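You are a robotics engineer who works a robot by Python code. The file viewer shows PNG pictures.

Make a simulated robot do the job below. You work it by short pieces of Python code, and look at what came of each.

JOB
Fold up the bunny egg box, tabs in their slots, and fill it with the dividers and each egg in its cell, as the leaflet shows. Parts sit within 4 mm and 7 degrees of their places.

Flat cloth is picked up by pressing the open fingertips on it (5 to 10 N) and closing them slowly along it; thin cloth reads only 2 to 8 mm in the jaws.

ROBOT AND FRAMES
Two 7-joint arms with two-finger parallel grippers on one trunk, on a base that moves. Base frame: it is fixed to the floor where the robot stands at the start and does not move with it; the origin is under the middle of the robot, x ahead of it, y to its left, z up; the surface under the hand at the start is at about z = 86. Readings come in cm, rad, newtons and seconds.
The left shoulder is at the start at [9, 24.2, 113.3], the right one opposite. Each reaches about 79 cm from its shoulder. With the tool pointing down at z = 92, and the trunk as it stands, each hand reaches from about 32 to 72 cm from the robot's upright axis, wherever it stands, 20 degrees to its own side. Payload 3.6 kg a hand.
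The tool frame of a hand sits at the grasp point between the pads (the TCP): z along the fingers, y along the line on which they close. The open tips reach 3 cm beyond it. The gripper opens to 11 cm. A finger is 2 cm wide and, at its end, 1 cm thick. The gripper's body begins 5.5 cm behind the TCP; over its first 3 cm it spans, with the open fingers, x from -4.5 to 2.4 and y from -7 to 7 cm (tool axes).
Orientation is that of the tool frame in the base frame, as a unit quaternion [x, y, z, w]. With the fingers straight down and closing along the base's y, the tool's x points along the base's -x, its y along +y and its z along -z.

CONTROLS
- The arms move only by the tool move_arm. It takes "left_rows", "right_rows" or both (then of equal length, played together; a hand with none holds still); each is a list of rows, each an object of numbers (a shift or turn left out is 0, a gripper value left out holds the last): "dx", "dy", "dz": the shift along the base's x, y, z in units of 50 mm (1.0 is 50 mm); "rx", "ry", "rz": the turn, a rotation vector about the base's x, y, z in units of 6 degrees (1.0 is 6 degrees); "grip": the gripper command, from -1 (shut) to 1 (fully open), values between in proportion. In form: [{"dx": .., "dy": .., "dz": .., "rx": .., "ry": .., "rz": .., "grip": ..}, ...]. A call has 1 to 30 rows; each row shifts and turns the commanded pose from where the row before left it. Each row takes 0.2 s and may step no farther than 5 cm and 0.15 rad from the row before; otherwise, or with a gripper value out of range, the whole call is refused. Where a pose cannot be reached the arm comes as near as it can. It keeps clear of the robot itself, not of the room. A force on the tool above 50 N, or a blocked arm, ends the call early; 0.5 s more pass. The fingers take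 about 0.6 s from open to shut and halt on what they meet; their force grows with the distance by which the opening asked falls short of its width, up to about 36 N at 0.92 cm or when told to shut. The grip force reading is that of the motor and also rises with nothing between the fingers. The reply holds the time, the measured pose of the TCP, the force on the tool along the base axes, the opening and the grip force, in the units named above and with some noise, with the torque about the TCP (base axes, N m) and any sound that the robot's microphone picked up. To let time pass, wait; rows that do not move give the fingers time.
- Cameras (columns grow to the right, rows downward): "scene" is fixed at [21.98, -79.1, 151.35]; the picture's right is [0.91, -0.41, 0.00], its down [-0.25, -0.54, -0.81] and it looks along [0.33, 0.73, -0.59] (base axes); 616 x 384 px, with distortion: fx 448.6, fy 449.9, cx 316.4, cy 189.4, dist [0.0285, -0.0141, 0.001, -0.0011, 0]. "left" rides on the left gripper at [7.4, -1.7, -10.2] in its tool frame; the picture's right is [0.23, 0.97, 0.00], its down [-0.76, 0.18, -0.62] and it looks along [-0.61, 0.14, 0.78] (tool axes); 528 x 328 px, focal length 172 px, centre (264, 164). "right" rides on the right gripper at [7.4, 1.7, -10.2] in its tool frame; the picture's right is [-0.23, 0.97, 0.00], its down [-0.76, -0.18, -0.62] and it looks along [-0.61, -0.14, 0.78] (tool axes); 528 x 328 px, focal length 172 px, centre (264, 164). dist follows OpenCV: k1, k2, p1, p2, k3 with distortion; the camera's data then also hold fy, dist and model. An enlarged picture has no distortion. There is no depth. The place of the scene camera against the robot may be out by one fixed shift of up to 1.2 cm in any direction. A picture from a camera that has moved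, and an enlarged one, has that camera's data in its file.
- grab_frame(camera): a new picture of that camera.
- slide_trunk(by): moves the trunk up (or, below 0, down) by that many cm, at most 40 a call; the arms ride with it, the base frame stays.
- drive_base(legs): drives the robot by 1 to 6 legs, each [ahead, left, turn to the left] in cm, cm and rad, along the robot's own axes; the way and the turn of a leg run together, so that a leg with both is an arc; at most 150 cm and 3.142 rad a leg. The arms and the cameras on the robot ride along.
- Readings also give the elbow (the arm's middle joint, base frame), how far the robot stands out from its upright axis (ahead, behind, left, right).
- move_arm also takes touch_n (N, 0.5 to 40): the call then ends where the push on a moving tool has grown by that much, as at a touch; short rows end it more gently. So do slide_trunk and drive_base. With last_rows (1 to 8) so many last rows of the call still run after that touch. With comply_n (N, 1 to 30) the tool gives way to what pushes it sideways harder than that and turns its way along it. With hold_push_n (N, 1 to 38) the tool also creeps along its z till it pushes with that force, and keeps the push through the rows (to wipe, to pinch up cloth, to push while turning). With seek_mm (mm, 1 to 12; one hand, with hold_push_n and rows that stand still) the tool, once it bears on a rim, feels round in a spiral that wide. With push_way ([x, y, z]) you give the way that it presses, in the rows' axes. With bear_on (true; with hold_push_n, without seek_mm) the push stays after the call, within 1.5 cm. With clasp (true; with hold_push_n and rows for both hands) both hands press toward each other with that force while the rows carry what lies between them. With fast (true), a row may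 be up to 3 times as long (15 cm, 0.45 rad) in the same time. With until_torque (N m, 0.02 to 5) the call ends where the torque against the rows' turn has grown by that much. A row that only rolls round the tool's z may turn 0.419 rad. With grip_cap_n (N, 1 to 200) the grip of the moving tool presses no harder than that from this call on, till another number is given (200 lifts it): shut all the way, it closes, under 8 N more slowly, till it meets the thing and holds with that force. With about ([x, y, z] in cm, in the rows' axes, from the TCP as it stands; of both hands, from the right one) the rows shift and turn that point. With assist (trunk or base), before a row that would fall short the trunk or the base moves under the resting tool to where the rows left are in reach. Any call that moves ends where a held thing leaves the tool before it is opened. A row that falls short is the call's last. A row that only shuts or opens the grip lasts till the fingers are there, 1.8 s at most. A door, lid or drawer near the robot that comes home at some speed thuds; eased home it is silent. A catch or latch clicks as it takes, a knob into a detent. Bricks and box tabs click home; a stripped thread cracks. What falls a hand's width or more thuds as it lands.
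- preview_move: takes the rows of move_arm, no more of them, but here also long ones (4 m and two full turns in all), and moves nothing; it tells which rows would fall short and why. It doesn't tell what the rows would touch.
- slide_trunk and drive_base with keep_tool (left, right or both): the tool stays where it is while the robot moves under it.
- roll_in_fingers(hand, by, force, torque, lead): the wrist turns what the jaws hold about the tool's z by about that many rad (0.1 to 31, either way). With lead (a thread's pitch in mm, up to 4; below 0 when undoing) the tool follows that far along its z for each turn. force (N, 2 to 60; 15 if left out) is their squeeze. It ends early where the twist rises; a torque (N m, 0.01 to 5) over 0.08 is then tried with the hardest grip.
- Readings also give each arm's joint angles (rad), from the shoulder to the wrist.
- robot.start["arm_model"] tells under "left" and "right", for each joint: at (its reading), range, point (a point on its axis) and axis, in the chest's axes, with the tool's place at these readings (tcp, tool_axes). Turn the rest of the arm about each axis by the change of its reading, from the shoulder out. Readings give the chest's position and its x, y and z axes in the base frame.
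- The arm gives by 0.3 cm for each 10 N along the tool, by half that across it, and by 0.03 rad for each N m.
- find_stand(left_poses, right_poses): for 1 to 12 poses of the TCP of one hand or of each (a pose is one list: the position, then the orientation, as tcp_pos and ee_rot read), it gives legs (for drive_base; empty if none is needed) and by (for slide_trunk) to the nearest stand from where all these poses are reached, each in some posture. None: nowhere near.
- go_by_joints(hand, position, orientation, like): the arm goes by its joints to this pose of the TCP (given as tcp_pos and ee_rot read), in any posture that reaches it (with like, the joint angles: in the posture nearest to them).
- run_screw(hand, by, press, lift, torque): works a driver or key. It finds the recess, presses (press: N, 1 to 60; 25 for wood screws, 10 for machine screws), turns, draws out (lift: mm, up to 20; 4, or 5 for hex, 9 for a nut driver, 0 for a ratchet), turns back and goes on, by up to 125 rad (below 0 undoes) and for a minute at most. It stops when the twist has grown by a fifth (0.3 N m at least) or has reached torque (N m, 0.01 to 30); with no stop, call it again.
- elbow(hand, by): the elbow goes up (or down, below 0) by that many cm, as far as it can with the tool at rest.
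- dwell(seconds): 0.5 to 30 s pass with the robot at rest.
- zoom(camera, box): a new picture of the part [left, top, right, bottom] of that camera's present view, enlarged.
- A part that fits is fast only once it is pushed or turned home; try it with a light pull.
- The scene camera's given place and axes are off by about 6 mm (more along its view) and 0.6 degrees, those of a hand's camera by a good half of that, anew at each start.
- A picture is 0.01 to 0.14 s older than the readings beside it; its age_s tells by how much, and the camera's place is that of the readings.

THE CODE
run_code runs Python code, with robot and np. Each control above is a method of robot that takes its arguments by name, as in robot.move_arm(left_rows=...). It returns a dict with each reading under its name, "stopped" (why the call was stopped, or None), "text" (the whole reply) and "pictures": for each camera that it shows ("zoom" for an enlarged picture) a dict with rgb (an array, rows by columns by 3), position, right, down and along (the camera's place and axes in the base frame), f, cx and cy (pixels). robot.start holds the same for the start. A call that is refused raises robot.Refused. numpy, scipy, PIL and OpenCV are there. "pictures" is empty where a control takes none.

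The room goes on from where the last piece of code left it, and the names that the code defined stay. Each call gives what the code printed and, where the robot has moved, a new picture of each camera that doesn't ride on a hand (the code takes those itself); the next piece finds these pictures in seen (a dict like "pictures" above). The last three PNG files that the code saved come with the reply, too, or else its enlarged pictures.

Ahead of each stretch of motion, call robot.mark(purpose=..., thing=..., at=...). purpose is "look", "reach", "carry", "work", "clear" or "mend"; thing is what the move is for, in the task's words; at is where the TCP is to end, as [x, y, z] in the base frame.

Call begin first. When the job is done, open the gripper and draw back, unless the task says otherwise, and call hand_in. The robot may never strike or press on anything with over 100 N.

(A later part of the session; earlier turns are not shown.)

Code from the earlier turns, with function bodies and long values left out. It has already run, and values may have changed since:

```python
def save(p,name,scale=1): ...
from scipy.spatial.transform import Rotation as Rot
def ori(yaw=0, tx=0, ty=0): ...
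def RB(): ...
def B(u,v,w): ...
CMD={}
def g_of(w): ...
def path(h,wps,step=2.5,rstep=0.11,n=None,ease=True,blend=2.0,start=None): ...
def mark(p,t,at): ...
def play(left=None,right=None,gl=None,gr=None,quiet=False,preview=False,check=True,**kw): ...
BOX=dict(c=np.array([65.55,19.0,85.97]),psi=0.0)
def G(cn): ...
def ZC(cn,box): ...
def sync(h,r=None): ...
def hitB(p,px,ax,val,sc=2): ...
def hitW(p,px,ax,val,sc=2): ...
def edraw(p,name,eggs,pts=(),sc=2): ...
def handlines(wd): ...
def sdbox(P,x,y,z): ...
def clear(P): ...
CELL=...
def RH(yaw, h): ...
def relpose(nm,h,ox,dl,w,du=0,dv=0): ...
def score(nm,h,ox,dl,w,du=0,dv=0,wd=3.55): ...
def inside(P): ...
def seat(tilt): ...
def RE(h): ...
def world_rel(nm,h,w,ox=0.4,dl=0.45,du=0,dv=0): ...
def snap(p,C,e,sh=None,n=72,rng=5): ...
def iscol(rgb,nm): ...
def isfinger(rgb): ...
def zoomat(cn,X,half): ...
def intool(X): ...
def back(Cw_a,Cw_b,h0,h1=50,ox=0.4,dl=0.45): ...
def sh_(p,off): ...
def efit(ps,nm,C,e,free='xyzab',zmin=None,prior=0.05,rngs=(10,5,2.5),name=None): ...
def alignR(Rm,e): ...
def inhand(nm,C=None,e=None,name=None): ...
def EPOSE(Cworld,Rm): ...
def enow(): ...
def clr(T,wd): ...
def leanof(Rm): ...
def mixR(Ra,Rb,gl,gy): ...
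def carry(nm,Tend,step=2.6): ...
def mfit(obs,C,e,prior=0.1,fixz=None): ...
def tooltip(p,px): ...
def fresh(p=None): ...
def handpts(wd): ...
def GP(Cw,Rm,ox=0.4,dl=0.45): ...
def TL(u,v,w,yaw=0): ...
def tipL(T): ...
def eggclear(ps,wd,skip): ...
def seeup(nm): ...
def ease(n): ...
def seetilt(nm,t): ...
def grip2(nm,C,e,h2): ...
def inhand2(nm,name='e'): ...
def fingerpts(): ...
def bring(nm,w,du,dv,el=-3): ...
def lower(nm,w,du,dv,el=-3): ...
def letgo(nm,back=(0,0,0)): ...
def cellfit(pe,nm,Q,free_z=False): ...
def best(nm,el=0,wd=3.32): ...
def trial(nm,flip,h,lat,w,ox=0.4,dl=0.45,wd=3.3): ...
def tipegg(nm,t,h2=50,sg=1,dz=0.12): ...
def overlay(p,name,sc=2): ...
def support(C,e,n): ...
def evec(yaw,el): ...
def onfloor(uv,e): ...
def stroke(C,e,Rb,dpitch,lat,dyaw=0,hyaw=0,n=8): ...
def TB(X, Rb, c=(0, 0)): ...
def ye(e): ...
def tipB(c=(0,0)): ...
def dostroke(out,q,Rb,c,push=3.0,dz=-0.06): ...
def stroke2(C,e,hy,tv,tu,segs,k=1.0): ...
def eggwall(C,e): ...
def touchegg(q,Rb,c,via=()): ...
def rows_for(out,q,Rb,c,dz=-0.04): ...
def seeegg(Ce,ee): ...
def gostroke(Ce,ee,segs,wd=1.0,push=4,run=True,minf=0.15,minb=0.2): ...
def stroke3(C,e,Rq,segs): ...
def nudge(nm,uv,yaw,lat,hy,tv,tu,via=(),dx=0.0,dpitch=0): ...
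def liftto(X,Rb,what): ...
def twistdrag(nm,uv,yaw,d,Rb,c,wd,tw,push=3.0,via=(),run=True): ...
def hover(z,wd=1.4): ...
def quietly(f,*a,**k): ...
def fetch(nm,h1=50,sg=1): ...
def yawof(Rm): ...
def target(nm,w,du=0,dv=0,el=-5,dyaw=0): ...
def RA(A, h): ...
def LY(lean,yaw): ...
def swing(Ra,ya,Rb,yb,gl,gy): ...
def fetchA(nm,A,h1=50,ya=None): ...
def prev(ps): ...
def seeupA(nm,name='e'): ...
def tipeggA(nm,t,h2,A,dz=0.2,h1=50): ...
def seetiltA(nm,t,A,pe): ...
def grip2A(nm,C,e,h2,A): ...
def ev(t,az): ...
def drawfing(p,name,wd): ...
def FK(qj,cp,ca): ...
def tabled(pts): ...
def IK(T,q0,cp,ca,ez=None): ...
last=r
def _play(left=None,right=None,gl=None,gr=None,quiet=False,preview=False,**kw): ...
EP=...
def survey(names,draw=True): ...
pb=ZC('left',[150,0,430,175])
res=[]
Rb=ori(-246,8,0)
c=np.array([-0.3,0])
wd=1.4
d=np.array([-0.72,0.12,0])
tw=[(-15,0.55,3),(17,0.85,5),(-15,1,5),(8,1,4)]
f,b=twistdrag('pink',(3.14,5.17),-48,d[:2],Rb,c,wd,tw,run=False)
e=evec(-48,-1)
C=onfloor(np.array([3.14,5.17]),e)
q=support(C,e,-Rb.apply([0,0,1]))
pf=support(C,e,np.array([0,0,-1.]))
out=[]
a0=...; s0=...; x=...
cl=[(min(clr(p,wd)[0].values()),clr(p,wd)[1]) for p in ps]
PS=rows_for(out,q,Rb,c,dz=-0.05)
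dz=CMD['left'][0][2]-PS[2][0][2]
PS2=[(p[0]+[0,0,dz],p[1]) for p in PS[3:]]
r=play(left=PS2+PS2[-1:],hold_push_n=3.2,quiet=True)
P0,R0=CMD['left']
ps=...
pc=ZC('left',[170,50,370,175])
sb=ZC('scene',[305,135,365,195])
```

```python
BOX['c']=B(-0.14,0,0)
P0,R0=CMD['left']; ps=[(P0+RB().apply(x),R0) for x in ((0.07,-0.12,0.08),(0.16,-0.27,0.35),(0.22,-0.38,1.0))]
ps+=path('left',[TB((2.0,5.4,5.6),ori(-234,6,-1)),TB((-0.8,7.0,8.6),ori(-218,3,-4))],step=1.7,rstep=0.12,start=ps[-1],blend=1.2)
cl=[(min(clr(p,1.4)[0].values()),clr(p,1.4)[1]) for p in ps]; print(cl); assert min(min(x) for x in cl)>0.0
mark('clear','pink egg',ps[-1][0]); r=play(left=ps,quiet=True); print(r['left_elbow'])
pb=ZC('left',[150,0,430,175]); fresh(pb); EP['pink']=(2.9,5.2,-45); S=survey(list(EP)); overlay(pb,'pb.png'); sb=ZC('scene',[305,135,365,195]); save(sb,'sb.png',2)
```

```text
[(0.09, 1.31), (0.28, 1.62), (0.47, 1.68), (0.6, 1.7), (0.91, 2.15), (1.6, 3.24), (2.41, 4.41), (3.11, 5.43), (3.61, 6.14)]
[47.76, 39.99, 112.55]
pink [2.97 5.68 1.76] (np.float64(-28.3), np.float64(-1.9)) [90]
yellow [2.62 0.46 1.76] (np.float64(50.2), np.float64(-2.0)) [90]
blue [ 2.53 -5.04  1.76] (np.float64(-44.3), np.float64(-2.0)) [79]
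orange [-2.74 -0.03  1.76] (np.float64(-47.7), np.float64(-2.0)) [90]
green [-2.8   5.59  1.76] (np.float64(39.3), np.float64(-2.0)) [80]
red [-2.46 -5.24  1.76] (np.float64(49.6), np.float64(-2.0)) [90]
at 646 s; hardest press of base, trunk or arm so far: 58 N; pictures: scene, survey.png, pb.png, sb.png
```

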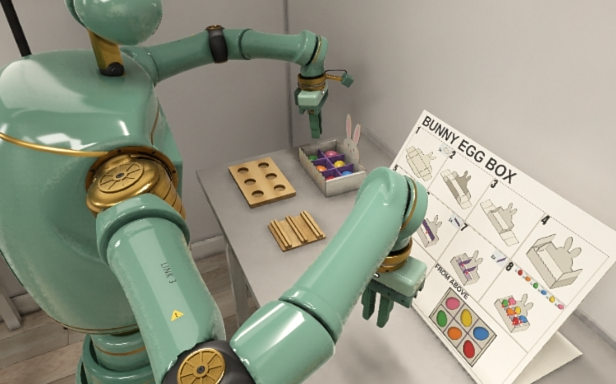

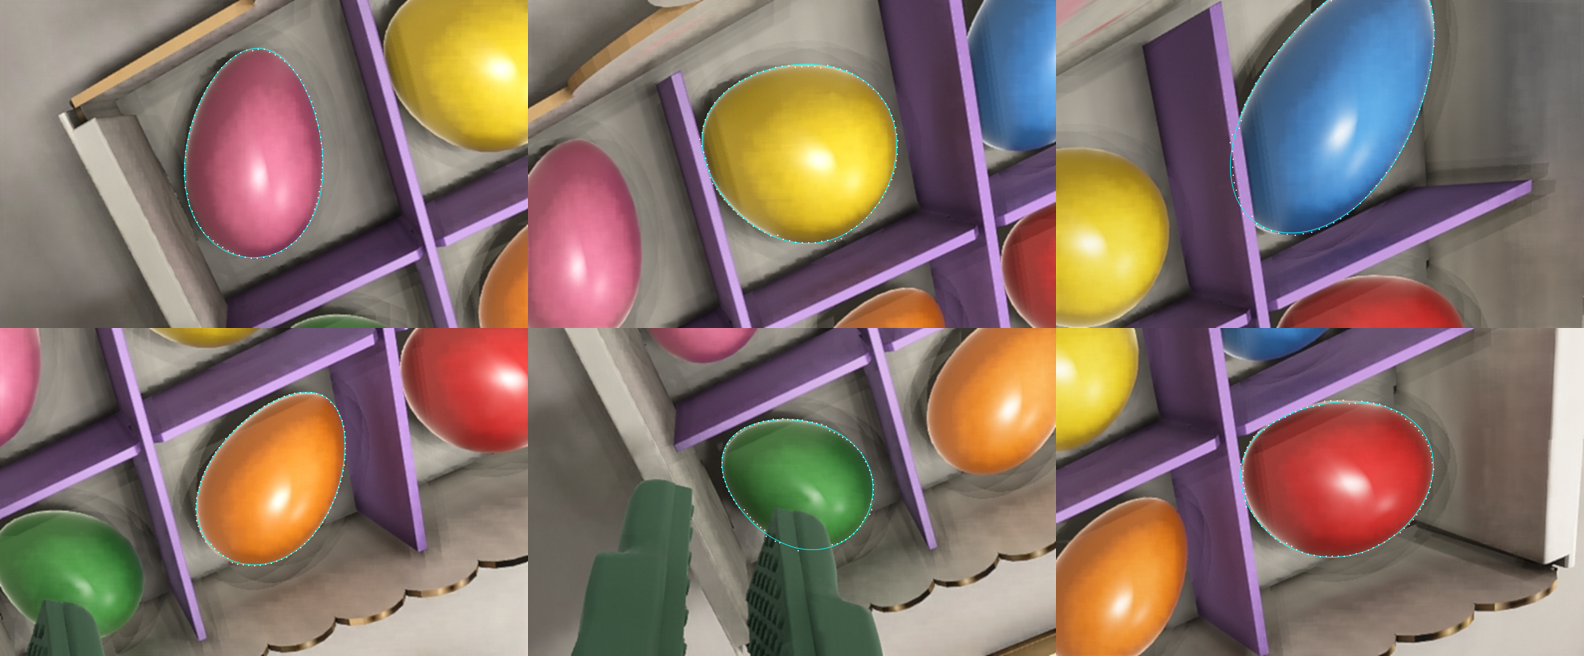

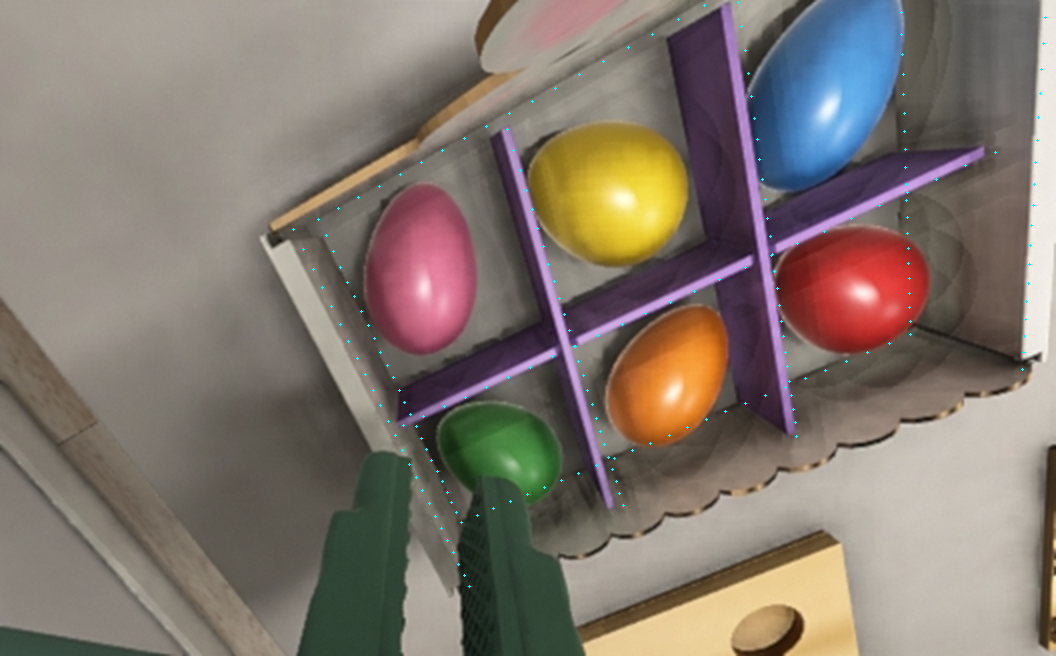

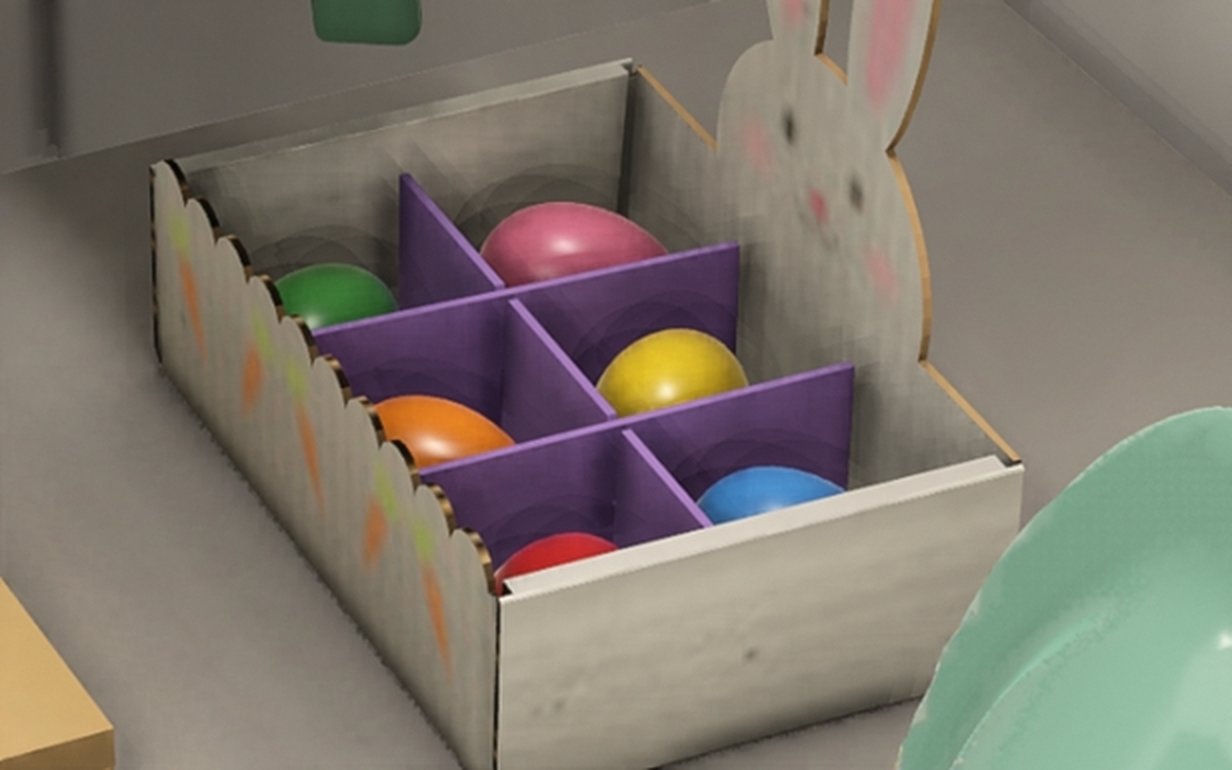

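```python
BOX['c']=B(0.02,0.08,0); BOX['psi']+=0.4
res=[]; tw=[(8,0.35,2),(-20,1,5)]
for hy in (-205,-215):
 for tv in (0,3):
  for tu in (-4,-7):
    for cx in (-0.4,-0.2,0):
        f,b=quietly(twistdrag,'pink',(2.99,5.58),-28.5,(-0.42,-0.42),ori(hy,tv,tu),np.array([cx,0]),1.4,tw,run=False); res.append((min(f,0.5*b),f,b,hy,tv,tu,cx))
res.sort(key=lambda x:-x[0]); print(res[:4]); _,f,b,hy,tv,tu,cx=res[0]; assert f>0.2
Rb=ori(hy,tv,tu); c=np.array([cx,0])
Ce,ee=twistdrag('pink',(2.99,5.58),-28.5,(-0.42,-0.42),Rb,c,1.4,tw,push=3.0,via=[TB((2.3,5.6,6.4),Rb)])
sb=ZC('scene',[305,135,365,195]); edraw(sb,'sb.png',[(B(2.65,5.25,1.76),RB().apply(evec(-45,-1)))]); pc=ZC('left',[170,50,370,175]); edraw(pc,'pc.png',[(B(2.65,5.25,1.76),RB().apply(evec(-45,-1)))]); print(clr(CMD['left'],1.4))
```

```text
[(0.3, 0.3, 0.86, -215, 0, -4, -0.4), (0.24, 0.24, 1.03, -205, 0, -4, -0.4), (0.23, 0.23, 1.38, -205, 0, -7, -0.4), (0.2, 0.2, 1.32, -215, 0, -7, -0.4)]
pink clear [0.3, 0.36, 0.42, 0.49, 0.55, 0.52, 0.42, 0.32] 0.86
way 0.29 1.09
stopped in row 6 (left hand): the force on the tool changed by as much as was asked; the commanded pose now lies on the row's line, as far along as the tool got [0.2, 0.1, -0.2] [ 0.07 -0.05  0.03]
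None [0.1, 1.4, 3.7] [ 0.1   0.14 -0.06]
({'div': 0.5, 'front': 5.32, 'end': 0.82, 'bunny': 0.71}, 0.83)
at 652 s; hardest press of base, trunk or arm so far: 58 N; pictures: scene, sb.png, pc.png
```

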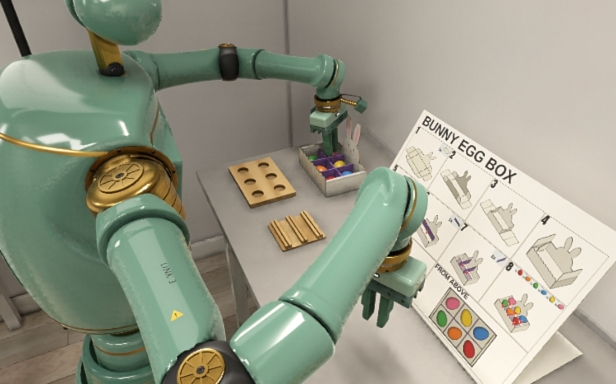

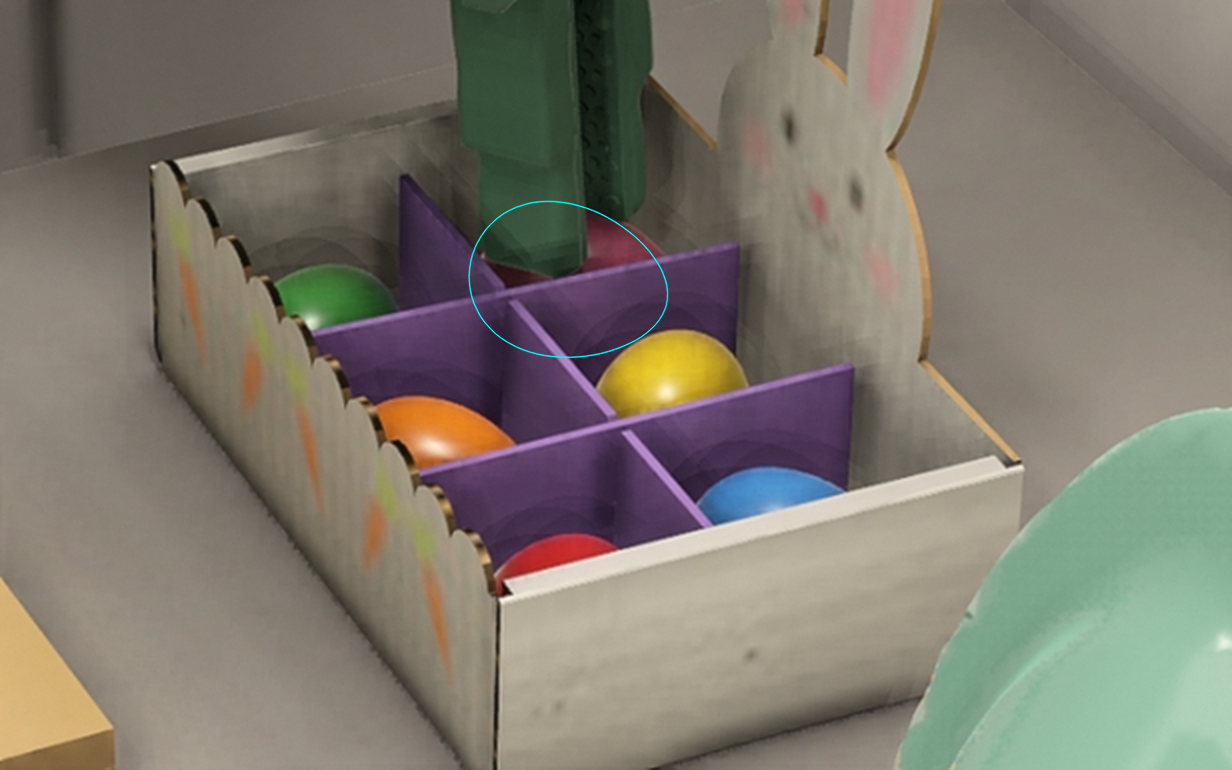

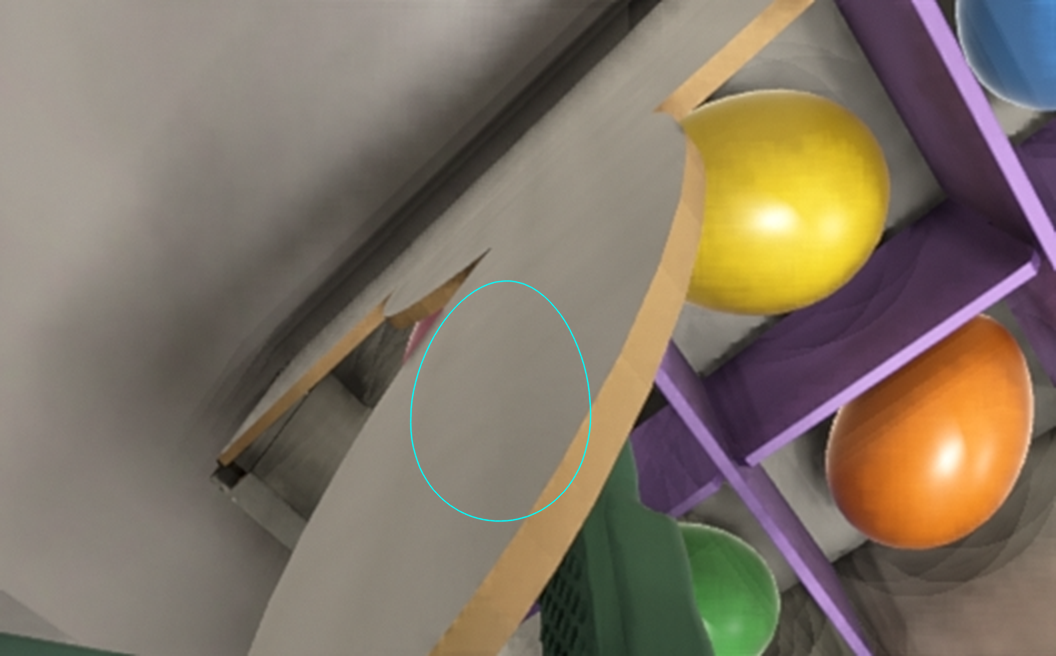

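```python
P0,R0=CMD['left']; ps=[(P0+[0,0,z],R0) for z in (0.1,0.35,1.0)]+path('left',[TB((2.0,5.4,5.6),ori(-232,1,-4)),TB((-0.9,7.6,9.0),ori(-218,3,-4))],step=1.7,rstep=0.12,start=(P0+[0,0,1.0],R0),blend=1.2)
cl=[(min(clr(p,1.4)[0].values()),clr(p,1.4)[1]) for p in ps]; assert min(min(x) for x in cl)>0.1
mark('clear','pink egg',ps[-1][0]); r=play(left=ps,quiet=True); print(r['left_elbow'])
pb=ZC('left',[150,0,430,175]); fresh(pb); EP['pink']=(2.85,5.35,-42); S=survey(list(EP)); overlay(pb,'pb.png'); sb=ZC('scene',[305,135,365,195]); save(sb,'sb.png',2)
```

```text
[47.13, 40.43, 112.67]
pink [3.06 5.4  1.76] (np.float64(-39.0), np.float64(-2.0)) [90]
yellow [2.58 0.21 1.76] (np.float64(49.0), np.float64(-2.0)) [90]
blue [ 2.45 -5.28  1.76] (np.float64(-45.2), np.float64(-2.0)) [68]
orange [-2.79 -0.23  1.76] (np.float64(-48.3), np.float64(-2.0)) [90]
green [-2.8   5.4   1.76] (np.float64(39.3), np.float64(-2.0)) [82]
red [-2.55 -5.45  1.76] (np.float64(48.0), np.float64(-2.0)) [90]
at 654 s; hardest press of base, trunk or arm so far: 58 N; pictures: scene, survey.png, pb.png, sb.png
```

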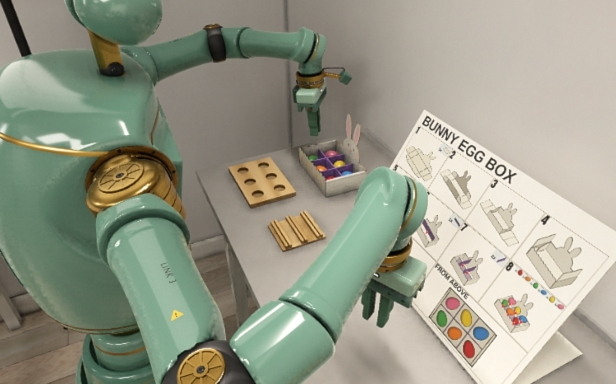

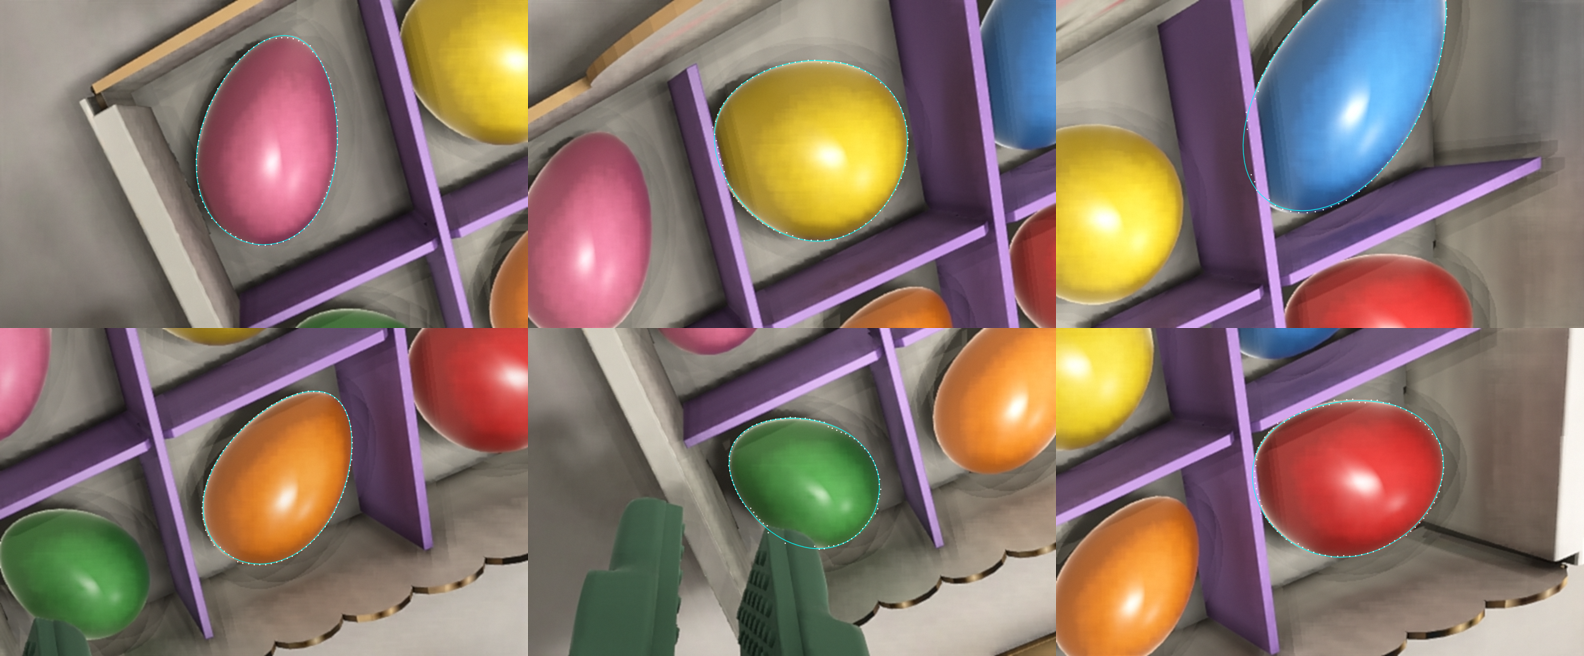

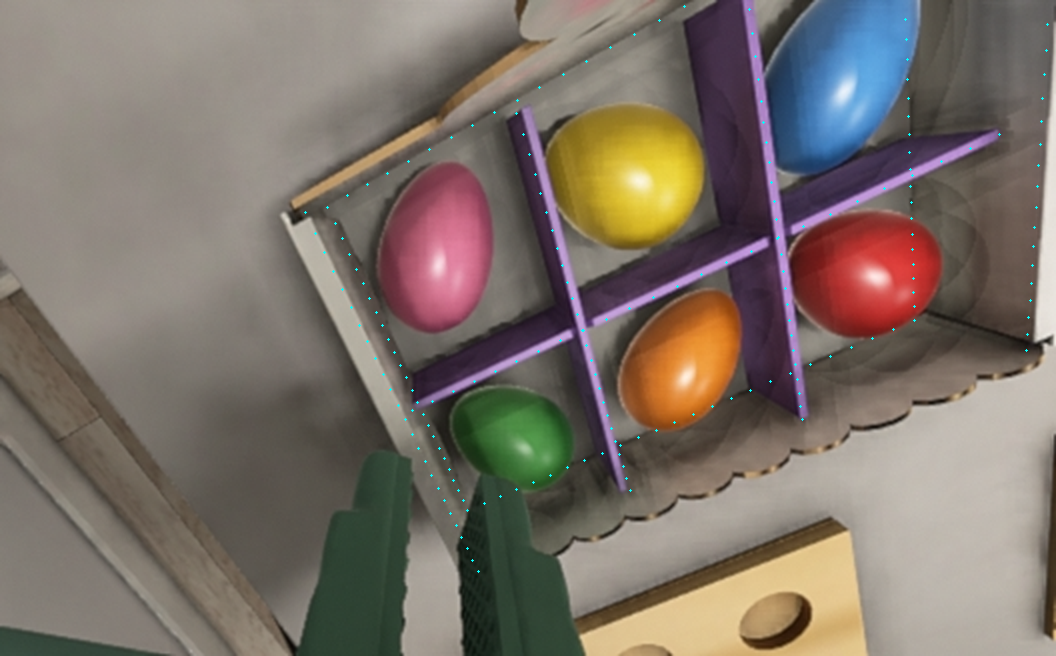

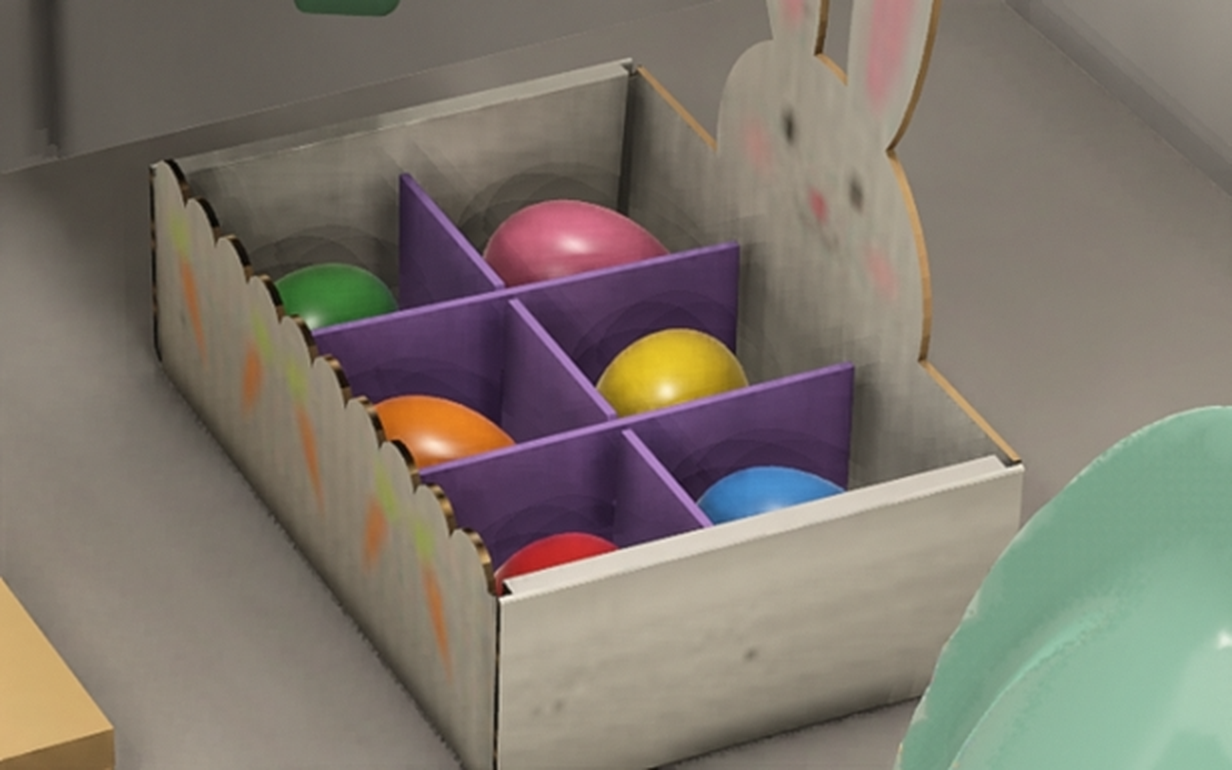

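```python
BOX['c']=B(0,-0.08,0)
uv=(3.06,5.48); yaw0=-39; wd=1.4; d=np.array([-0.42,-0.36,0]); tw=[(16,0.4,3),(-16,0.62,5),(16,0.84,5),(-13,1,5)]
res=[]
for hy in (-214,-220,-226):
 for tv in (0,2):
  for tu in (0,-2):
    for cx in (-0.4,-0.2,0):
        f,b=quietly(twistdrag,'pink',uv,yaw0,d[:2],ori(hy,tv,tu),np.array([cx,0]),wd,[(a,s,2) for a,s,n in tw],run=False); res.append((min(f,0.7*b),f,b,hy,tv,tu,cx))
res.sort(key=lambda x:-x[0]); print(res[:5]); _,f,b,hy,tv,tu,cx=res[0]; assert f>0.18 and b>0.3
Rb=ori(hy,tv,tu); c=np.array([cx,0])
e=evec(yaw0,-1); C=onfloor(np.array(uv),e); q=support(C,e,-Rb.apply([0,0,1])); pf=support(C,e,np.array([0,0,-1.])); out=[]; a0=s0=0
for a1,s1,n in tw:
    for x in np.linspace(0,1,n+1)[1:]:
        Rz=Rot.from_euler('z',a0+(a1-a0)*x,degrees=True); out.append((pf+Rz.apply(q-pf)+d*(s0+(s1-s0)*x),Rz*Rb))
    a0,s0=a1,s1
ps=path('left',[TB((2.3,5.6,6.4),Rb),TB(q+[-0.05,0,0.7],Rb,c)],step=1.4,rstep=0.12,blend=1.0); cl=[(min(clr(p,wd)[0].values()),clr(p,wd)[1]) for p in ps]; assert min(min(x) for x in cl)>0.15
mark('mend','pink egg (ease it to its place)',TB(*out[-1],c)[0])
r=play(left=ps,quiet=True); fresh(); print((tipB(c)-q).round(2))
r=play(left=[TB(q+[0,0,z],Rb,c) for z in (0.3,0.1,-0.03,-0.14,-0.25,-0.36,-0.47,-0.58)],touch_n=2.0,quiet=True); fresh()
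print(r['stopped'],r['left_contact_force'],(tipB(c)-q).round(2)); assert r['stopped'] and abs(tipB(c)[2]-q[2]+0.12)<0.3
PS=rows_for(out,q,Rb,c,dz=-0.05); i0=0; dz=0
for i1 in (8,18):
    seg=[(p[0]+[0,0,dz],p[1]) for p in PS[i0:i1]]
    r=play(left=seg+(seg[-1:] if i1==18 else []),hold_push_n=2.8,quiet=True); fresh(); er=CMD['left'][0]-PS[i1-1][0]; dz=er[2]; i0=i1
    print(r['stopped'],r['left_contact_force'],r['left_elbow'],er.round(2),clr(CMD['left'],wd))
P0,R0=CMD['left']; ps=[(P0+[0,0,z],R0) for z in (0.1,0.35,1.0)]+path('left',[TB((2.0,5.4,5.6),ori(-230,1,-3)),TB((-0.9,7.6,9.0),ori(-218,3,-4))],step=1.7,rstep=0.12,start=(P0+[0,0,1.0],R0),blend=1.2)
cl=[(min(clr(p,1.4)[0].values()),clr(p,1.4)[1]) for p in ps]; assert min(min(x) for x in cl)>0.05
mark('clear','pink egg',ps[-1][0]); r=play(left=ps,quiet=True); print(r['left_elbow'])
pb=ZC('left',[150,0,430,175]); fresh(pb); EP['pink']=(2.85,5.35,-44); S=survey(list(EP)); overlay(pb,'pb.png'); sb=ZC('scene',[305,135,365,195]); save(sb,'sb.png',2)
```

```text
[(0.36, 0.36, 0.57, -214, 0, -2, -0.4), (0.33599999999999997, 0.35, 0.48, -226, 0, -2, -0.2), (0.33, 0.33, 0.56, -226, 2, -2, -0.4), (0.322, 0.36, 0.46, -220, 0, -2, -0.4), (0.3, 0.3, 0.71, -220, 2, -2, -0.4)]
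[0.04 0.18 0.62]
stopped in row 6 (left hand): the force on the tool changed by as much as was asked; the commanded pose now lies on the row's line, as far along as the tool got [-0.1, -0.8, 0.1] [-0.11 -0.06  0.08]
None [-0.5, 1.1, 1.3] [49.33, 35.66, 109.2] [ 0.09 -0.01 -0.01] ({'div': 0.51, 'front': 5.63, 'end': 0.82, 'bunny': 0.58}, 0.56)
None [0.6, 0.7, 2.9] [49.49, 35.92, 109.26] [-0.01 -0.    0.04] ({'div': 0.34, 'front': 5.43, 'end': 0.9, 'bunny': 0.82}, 0.72)
[47.14, 40.58, 112.46]
pink [2.96 5.41 1.76] (np.float64(-41.8), np.float64(-2.0)) [90]
yellow [2.56 0.33 1.76] (np.float64(48.9), np.float64(-2.0)) [90]
blue [ 2.45 -5.17  1.76] (np.float64(-44.6), np.float64(-2.0)) [69]
orange [-2.81 -0.11  1.76] (np.float64(-47.9), np.float64(-2.0)) [90]
green [-2.83  5.52  1.76] (np.float64(39.5), np.float64(-2.0)) [81]
red [-2.56 -5.33  1.76] (np.float64(48.3), np.float64(-2.0)) [90]
at 664 s; hardest press of base, trunk or arm so far: 58 N; pictures: scene, survey.png, pb.png, sb.png
```

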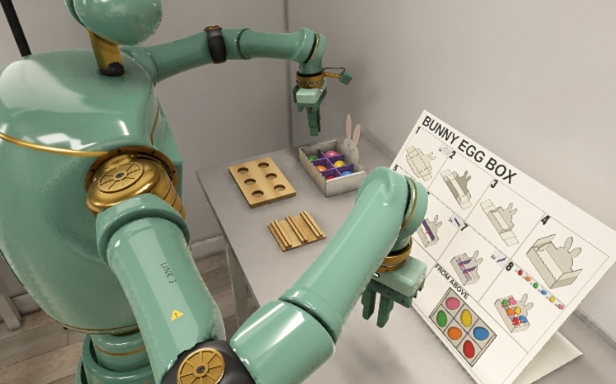

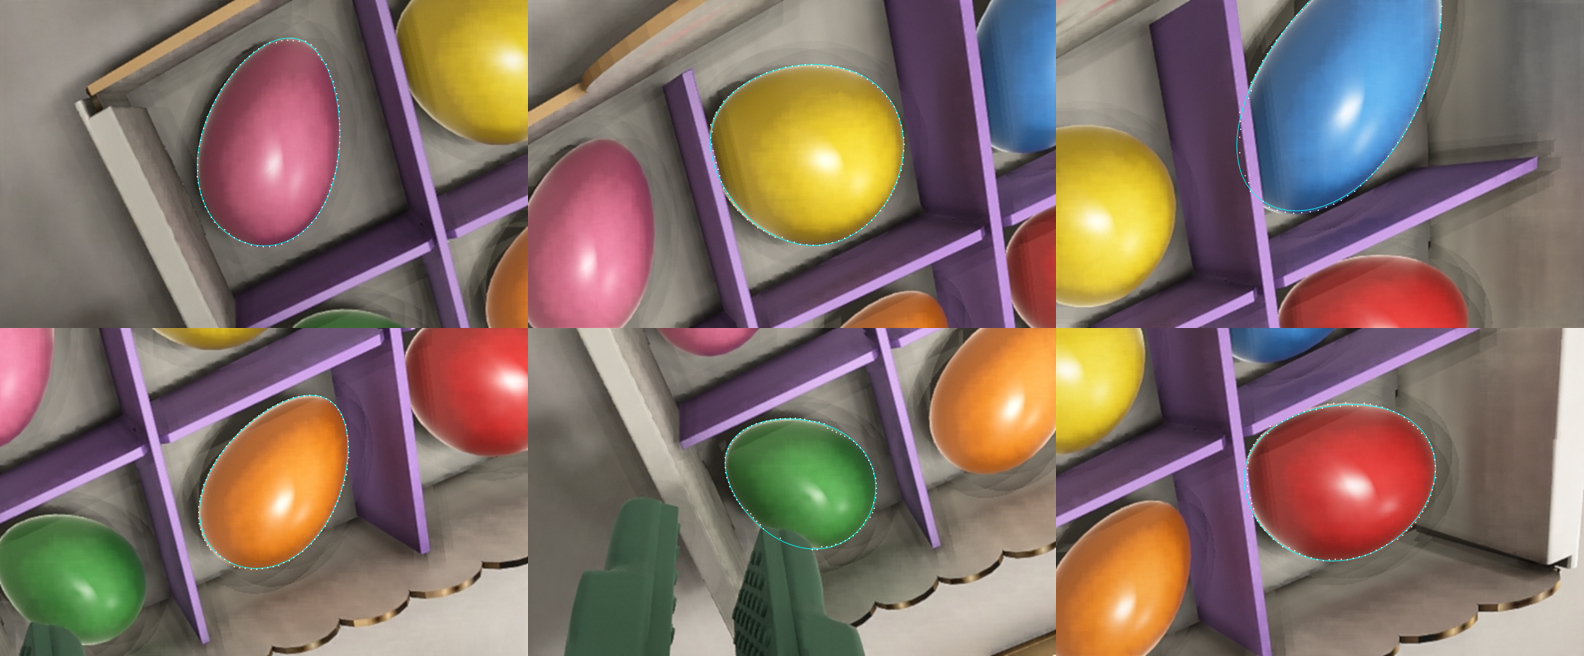

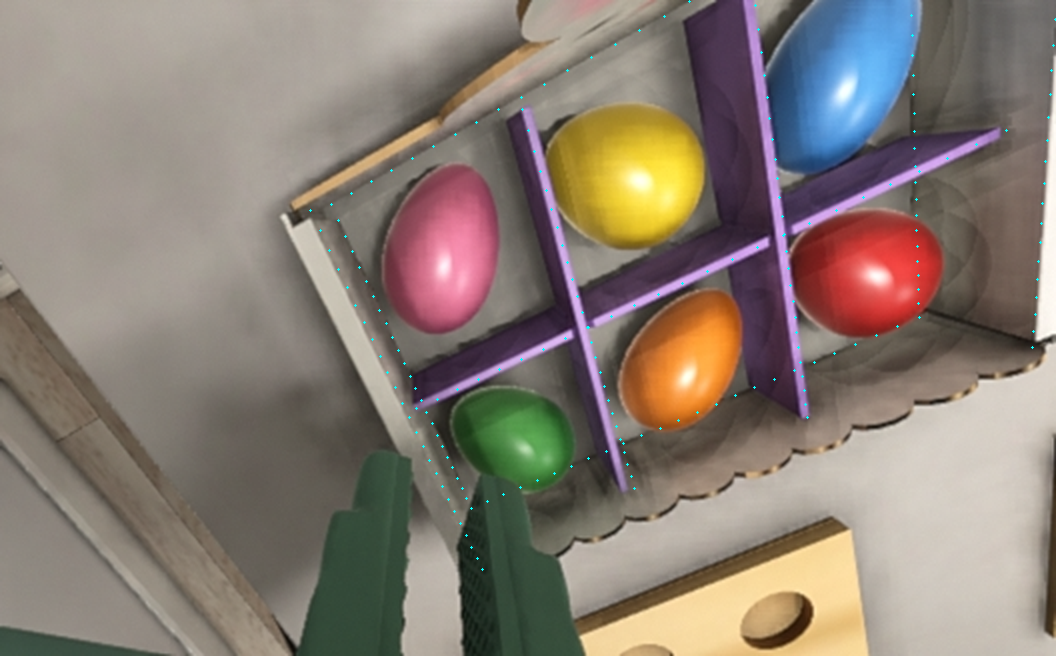

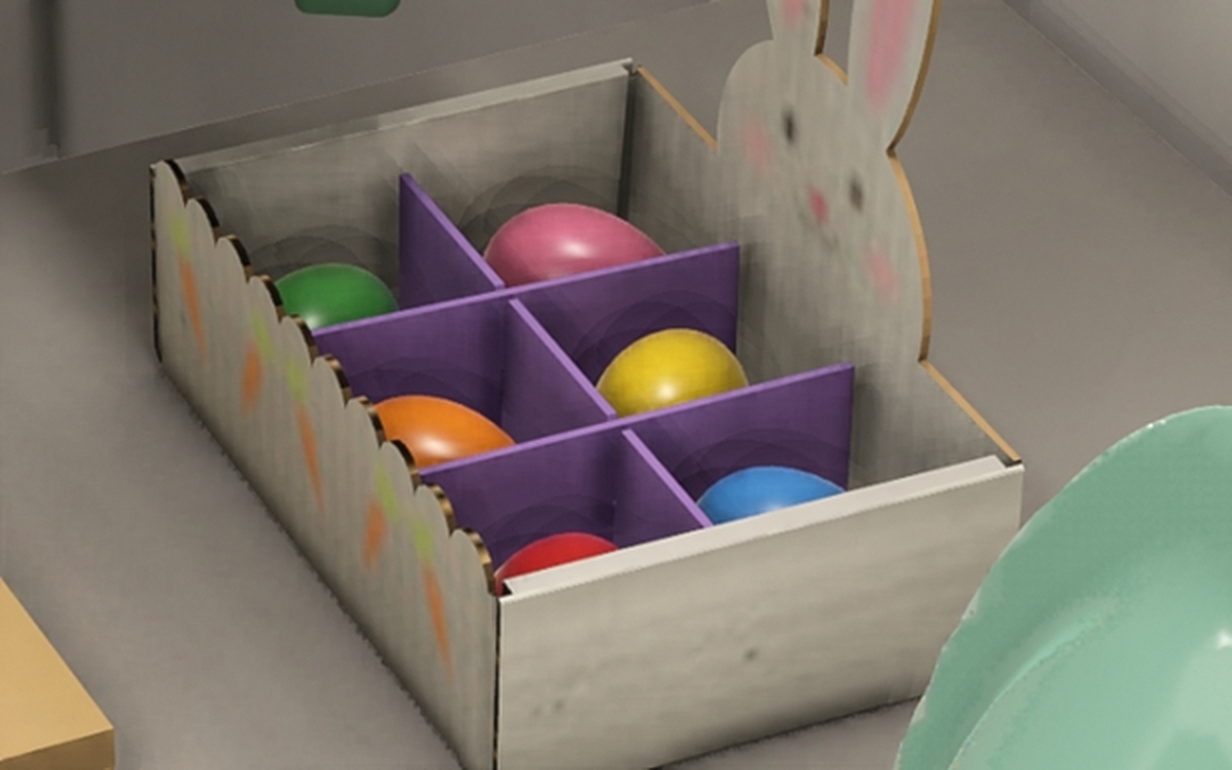

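```python
pw=ZC('left',[170,0,470,187]); save(pw,'pw.png',2)
for nm_,px,w_ in (('long L end',(417,404),3.77),('long R end',(1000,132),3.77),('L short back',(527,109),3.77),('L short front',(623,490),3.77),('R short front',(805,415),3.77),('R short',(750,3),3.77),('floor front R',(927,312),0.16),('top back L outer',(282,214),4.76)): print(nm_,hitB(pb,px,2,w_).round(2))
for k,(C,(yw,el)) in S.items():
    u,v,y0=CELL[k]; print(k,'off mm',(np.array([C[0]-u,C[1]-v])*10).round(1),round(10*np.hypot(C[0]-u,C[1]-v),1),'deg',round(yw-y0,1))
pg=G('scene')
for px in ((415,325),(450,352),(485,380)): print('leaflet foot',hitW(pg,px,2,86,sc=1).round(1))
p1=ZC('scene',[290,105,380,205]); save(p1,'p1.png',2)
```

```text
long L end [-0.02  7.63  3.77]
long R end [-0.1  -7.57  3.77]
L short back [4.95 2.49 3.77]
L short front [-5.12  2.94  3.77]
R short front [-5.12 -2.55  3.77]
R short [ 4.65 -2.5   3.77]
floor front R [-5.26 -8.11  0.16]
top back L outer [5.5  8.49 4.76]
pink off mm [2.6 1.3] 2.9 deg 3.2
yellow off mm [-1.4  3.3] 3.6 deg 3.9
blue off mm [-2.5  1.1] 2.7 deg 0.4
orange off mm [-1.1 -1.1] 1.5 deg -2.9
green off mm [-1.3  2.4] 2.7 deg -5.5
red off mm [ 1.4 -0.5] 1.5 deg 3.3
leaflet foot [ 59.  -40.2  86. ]
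leaflet foot [ 61.2 -47.1  86. ]
leaflet foot [ 63.1 -53.4  86. ]
at 664 s; hardest press of base, trunk or arm so far: 58 N; pictures: pw.png, p1.png
```

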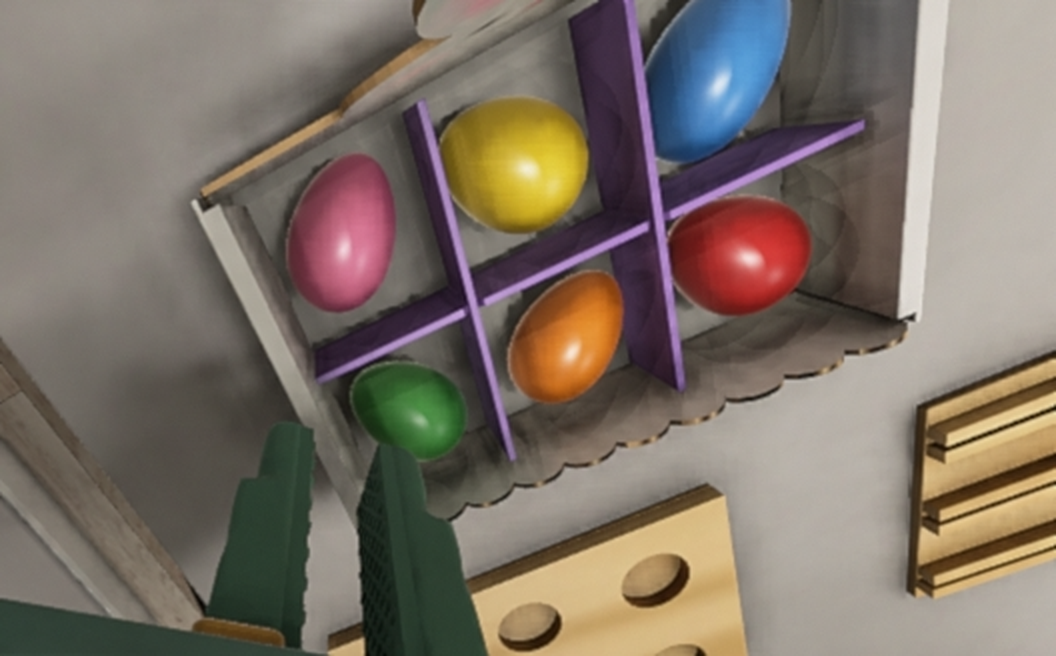

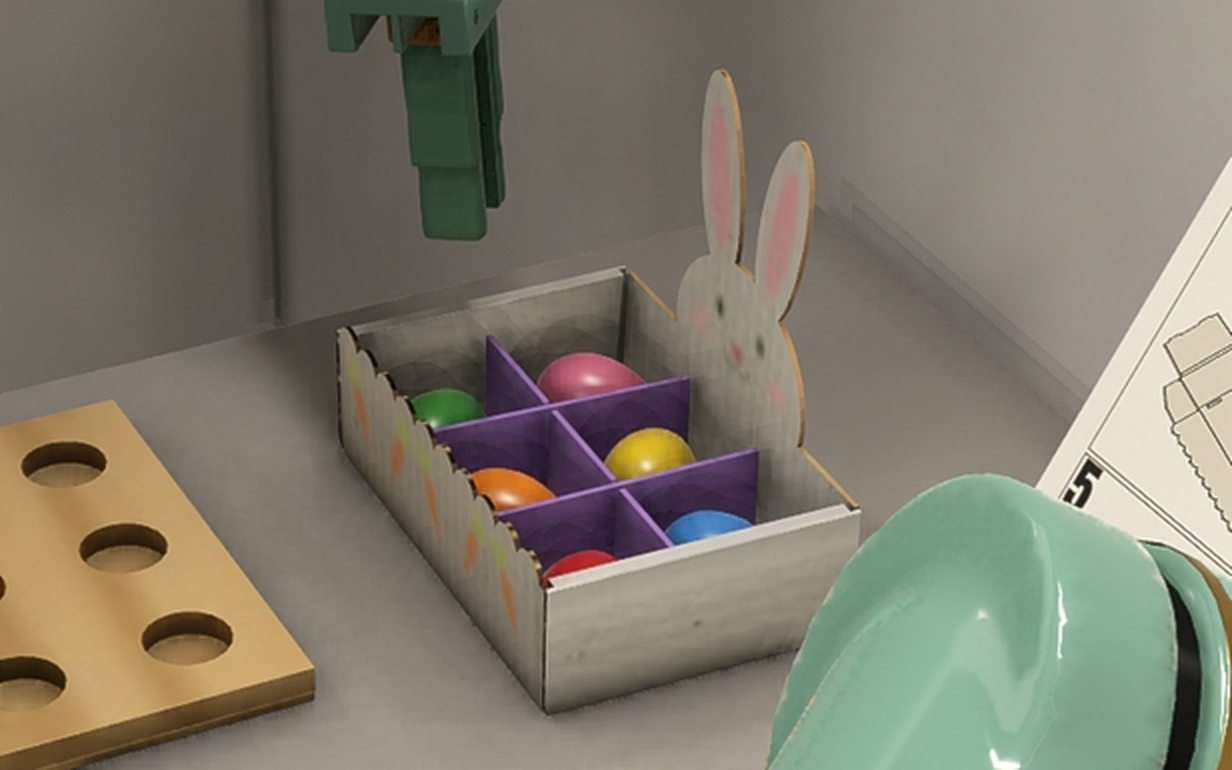

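```python
P0,R0=CMD['left']
ps=path('left',[(P0+[-3,2,5],R0),(np.array([55,24,107.]),ori(-205,0,0))],step=2.8,rstep=0.1,blend=3)
x=np.array(last['left_joint angles']); ez=[]
for p in ps: x,err,pts=IK(p,x,last['chest position'],last['chest axes']); ez.append(int(pts[3][2]))
cl=[min(min(clr(p,8)[0].values()),clr(p,8)[1]) for p in ps]; print(ez,cl); assert min(ez)>105 and min(cl)>2
mark('clear','bunny egg box (finished)',ps[-1][0])
sync('right',last)
r=play(left=ps,right=[CMD['right']]*len(ps),gl=g_of(8),gr=g_of(6),quiet=True); print(r['text'])
p1=ZC('scene',[295,115,375,200]); save(p1,'p1.png',2); p2=ZC('scene',[415,255,545,380]); save(p2,'p2.png',2); p3=G('left'); save(p3,'p3.png',2)
```

```text
[113, 114, 115, 116, 117, 118, 118, 119, 119] [4.26, 5.6, 7.26, 8.54, 9.31, 10.39, 11.58, 12.7, 13.6]
clock: 666.6
left_tcp_pos: [54.87, 23.86, 106.81]
left_ee_rot: [0.976, -0.219, 0.002, 0.001]
left_contact_force: [0.3, -0.5, 0.8]
left_moment: [0.01, 0.0, 0.02]
left_width: 8.03
left_finger_force: 0.0
left_joint angles: [2.068, 0.956, -1.515, 2.04, 2.632, -2.185, -1.698]
left_elbow: [39.97, 47.84, 119.88]
right_tcp_pos: [48.87, -42.05, 98.35]
right_ee_rot: [-0.257, 0.966, 0.002, -0.003]
right_contact_force: [0.2, -1.0, 0.6]
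right_moment: [0.04, 0.0, -0.01]
right_width: 5.99
right_finger_force: 0.1
right_joint angles: [1.967, 1.567, -1.634, 2.147, 2.361, -2.086, 0.775]
right_elbow: [23.59, -55.54, 113.94]
left joints allow a turn about the tool's z of: [1.571, -5.411]
right joints allow a turn about the tool's z of: [2.094, -3.665]
trunk travel left (down, up): [-25.2, 51.1]
robot x, y, heading: [11.53, -0.39, 0.002]
stands out: [53.1, 27.5, 54.4, 61.8]
chest position: [18.57, -0.04, 113.95]
chest axes: [[0.9809, 0.0, -0.1944], [0.0, 1.0, 0.0], [0.1944, 0.0, 0.9809]]
hardest press of base, trunk or arm so far: 58 N
stops so far: 2
at 667 s; hardest press of base, trunk or arm so far: 58 N; pictures: scene, p1.png, p2.png, p3.png
```

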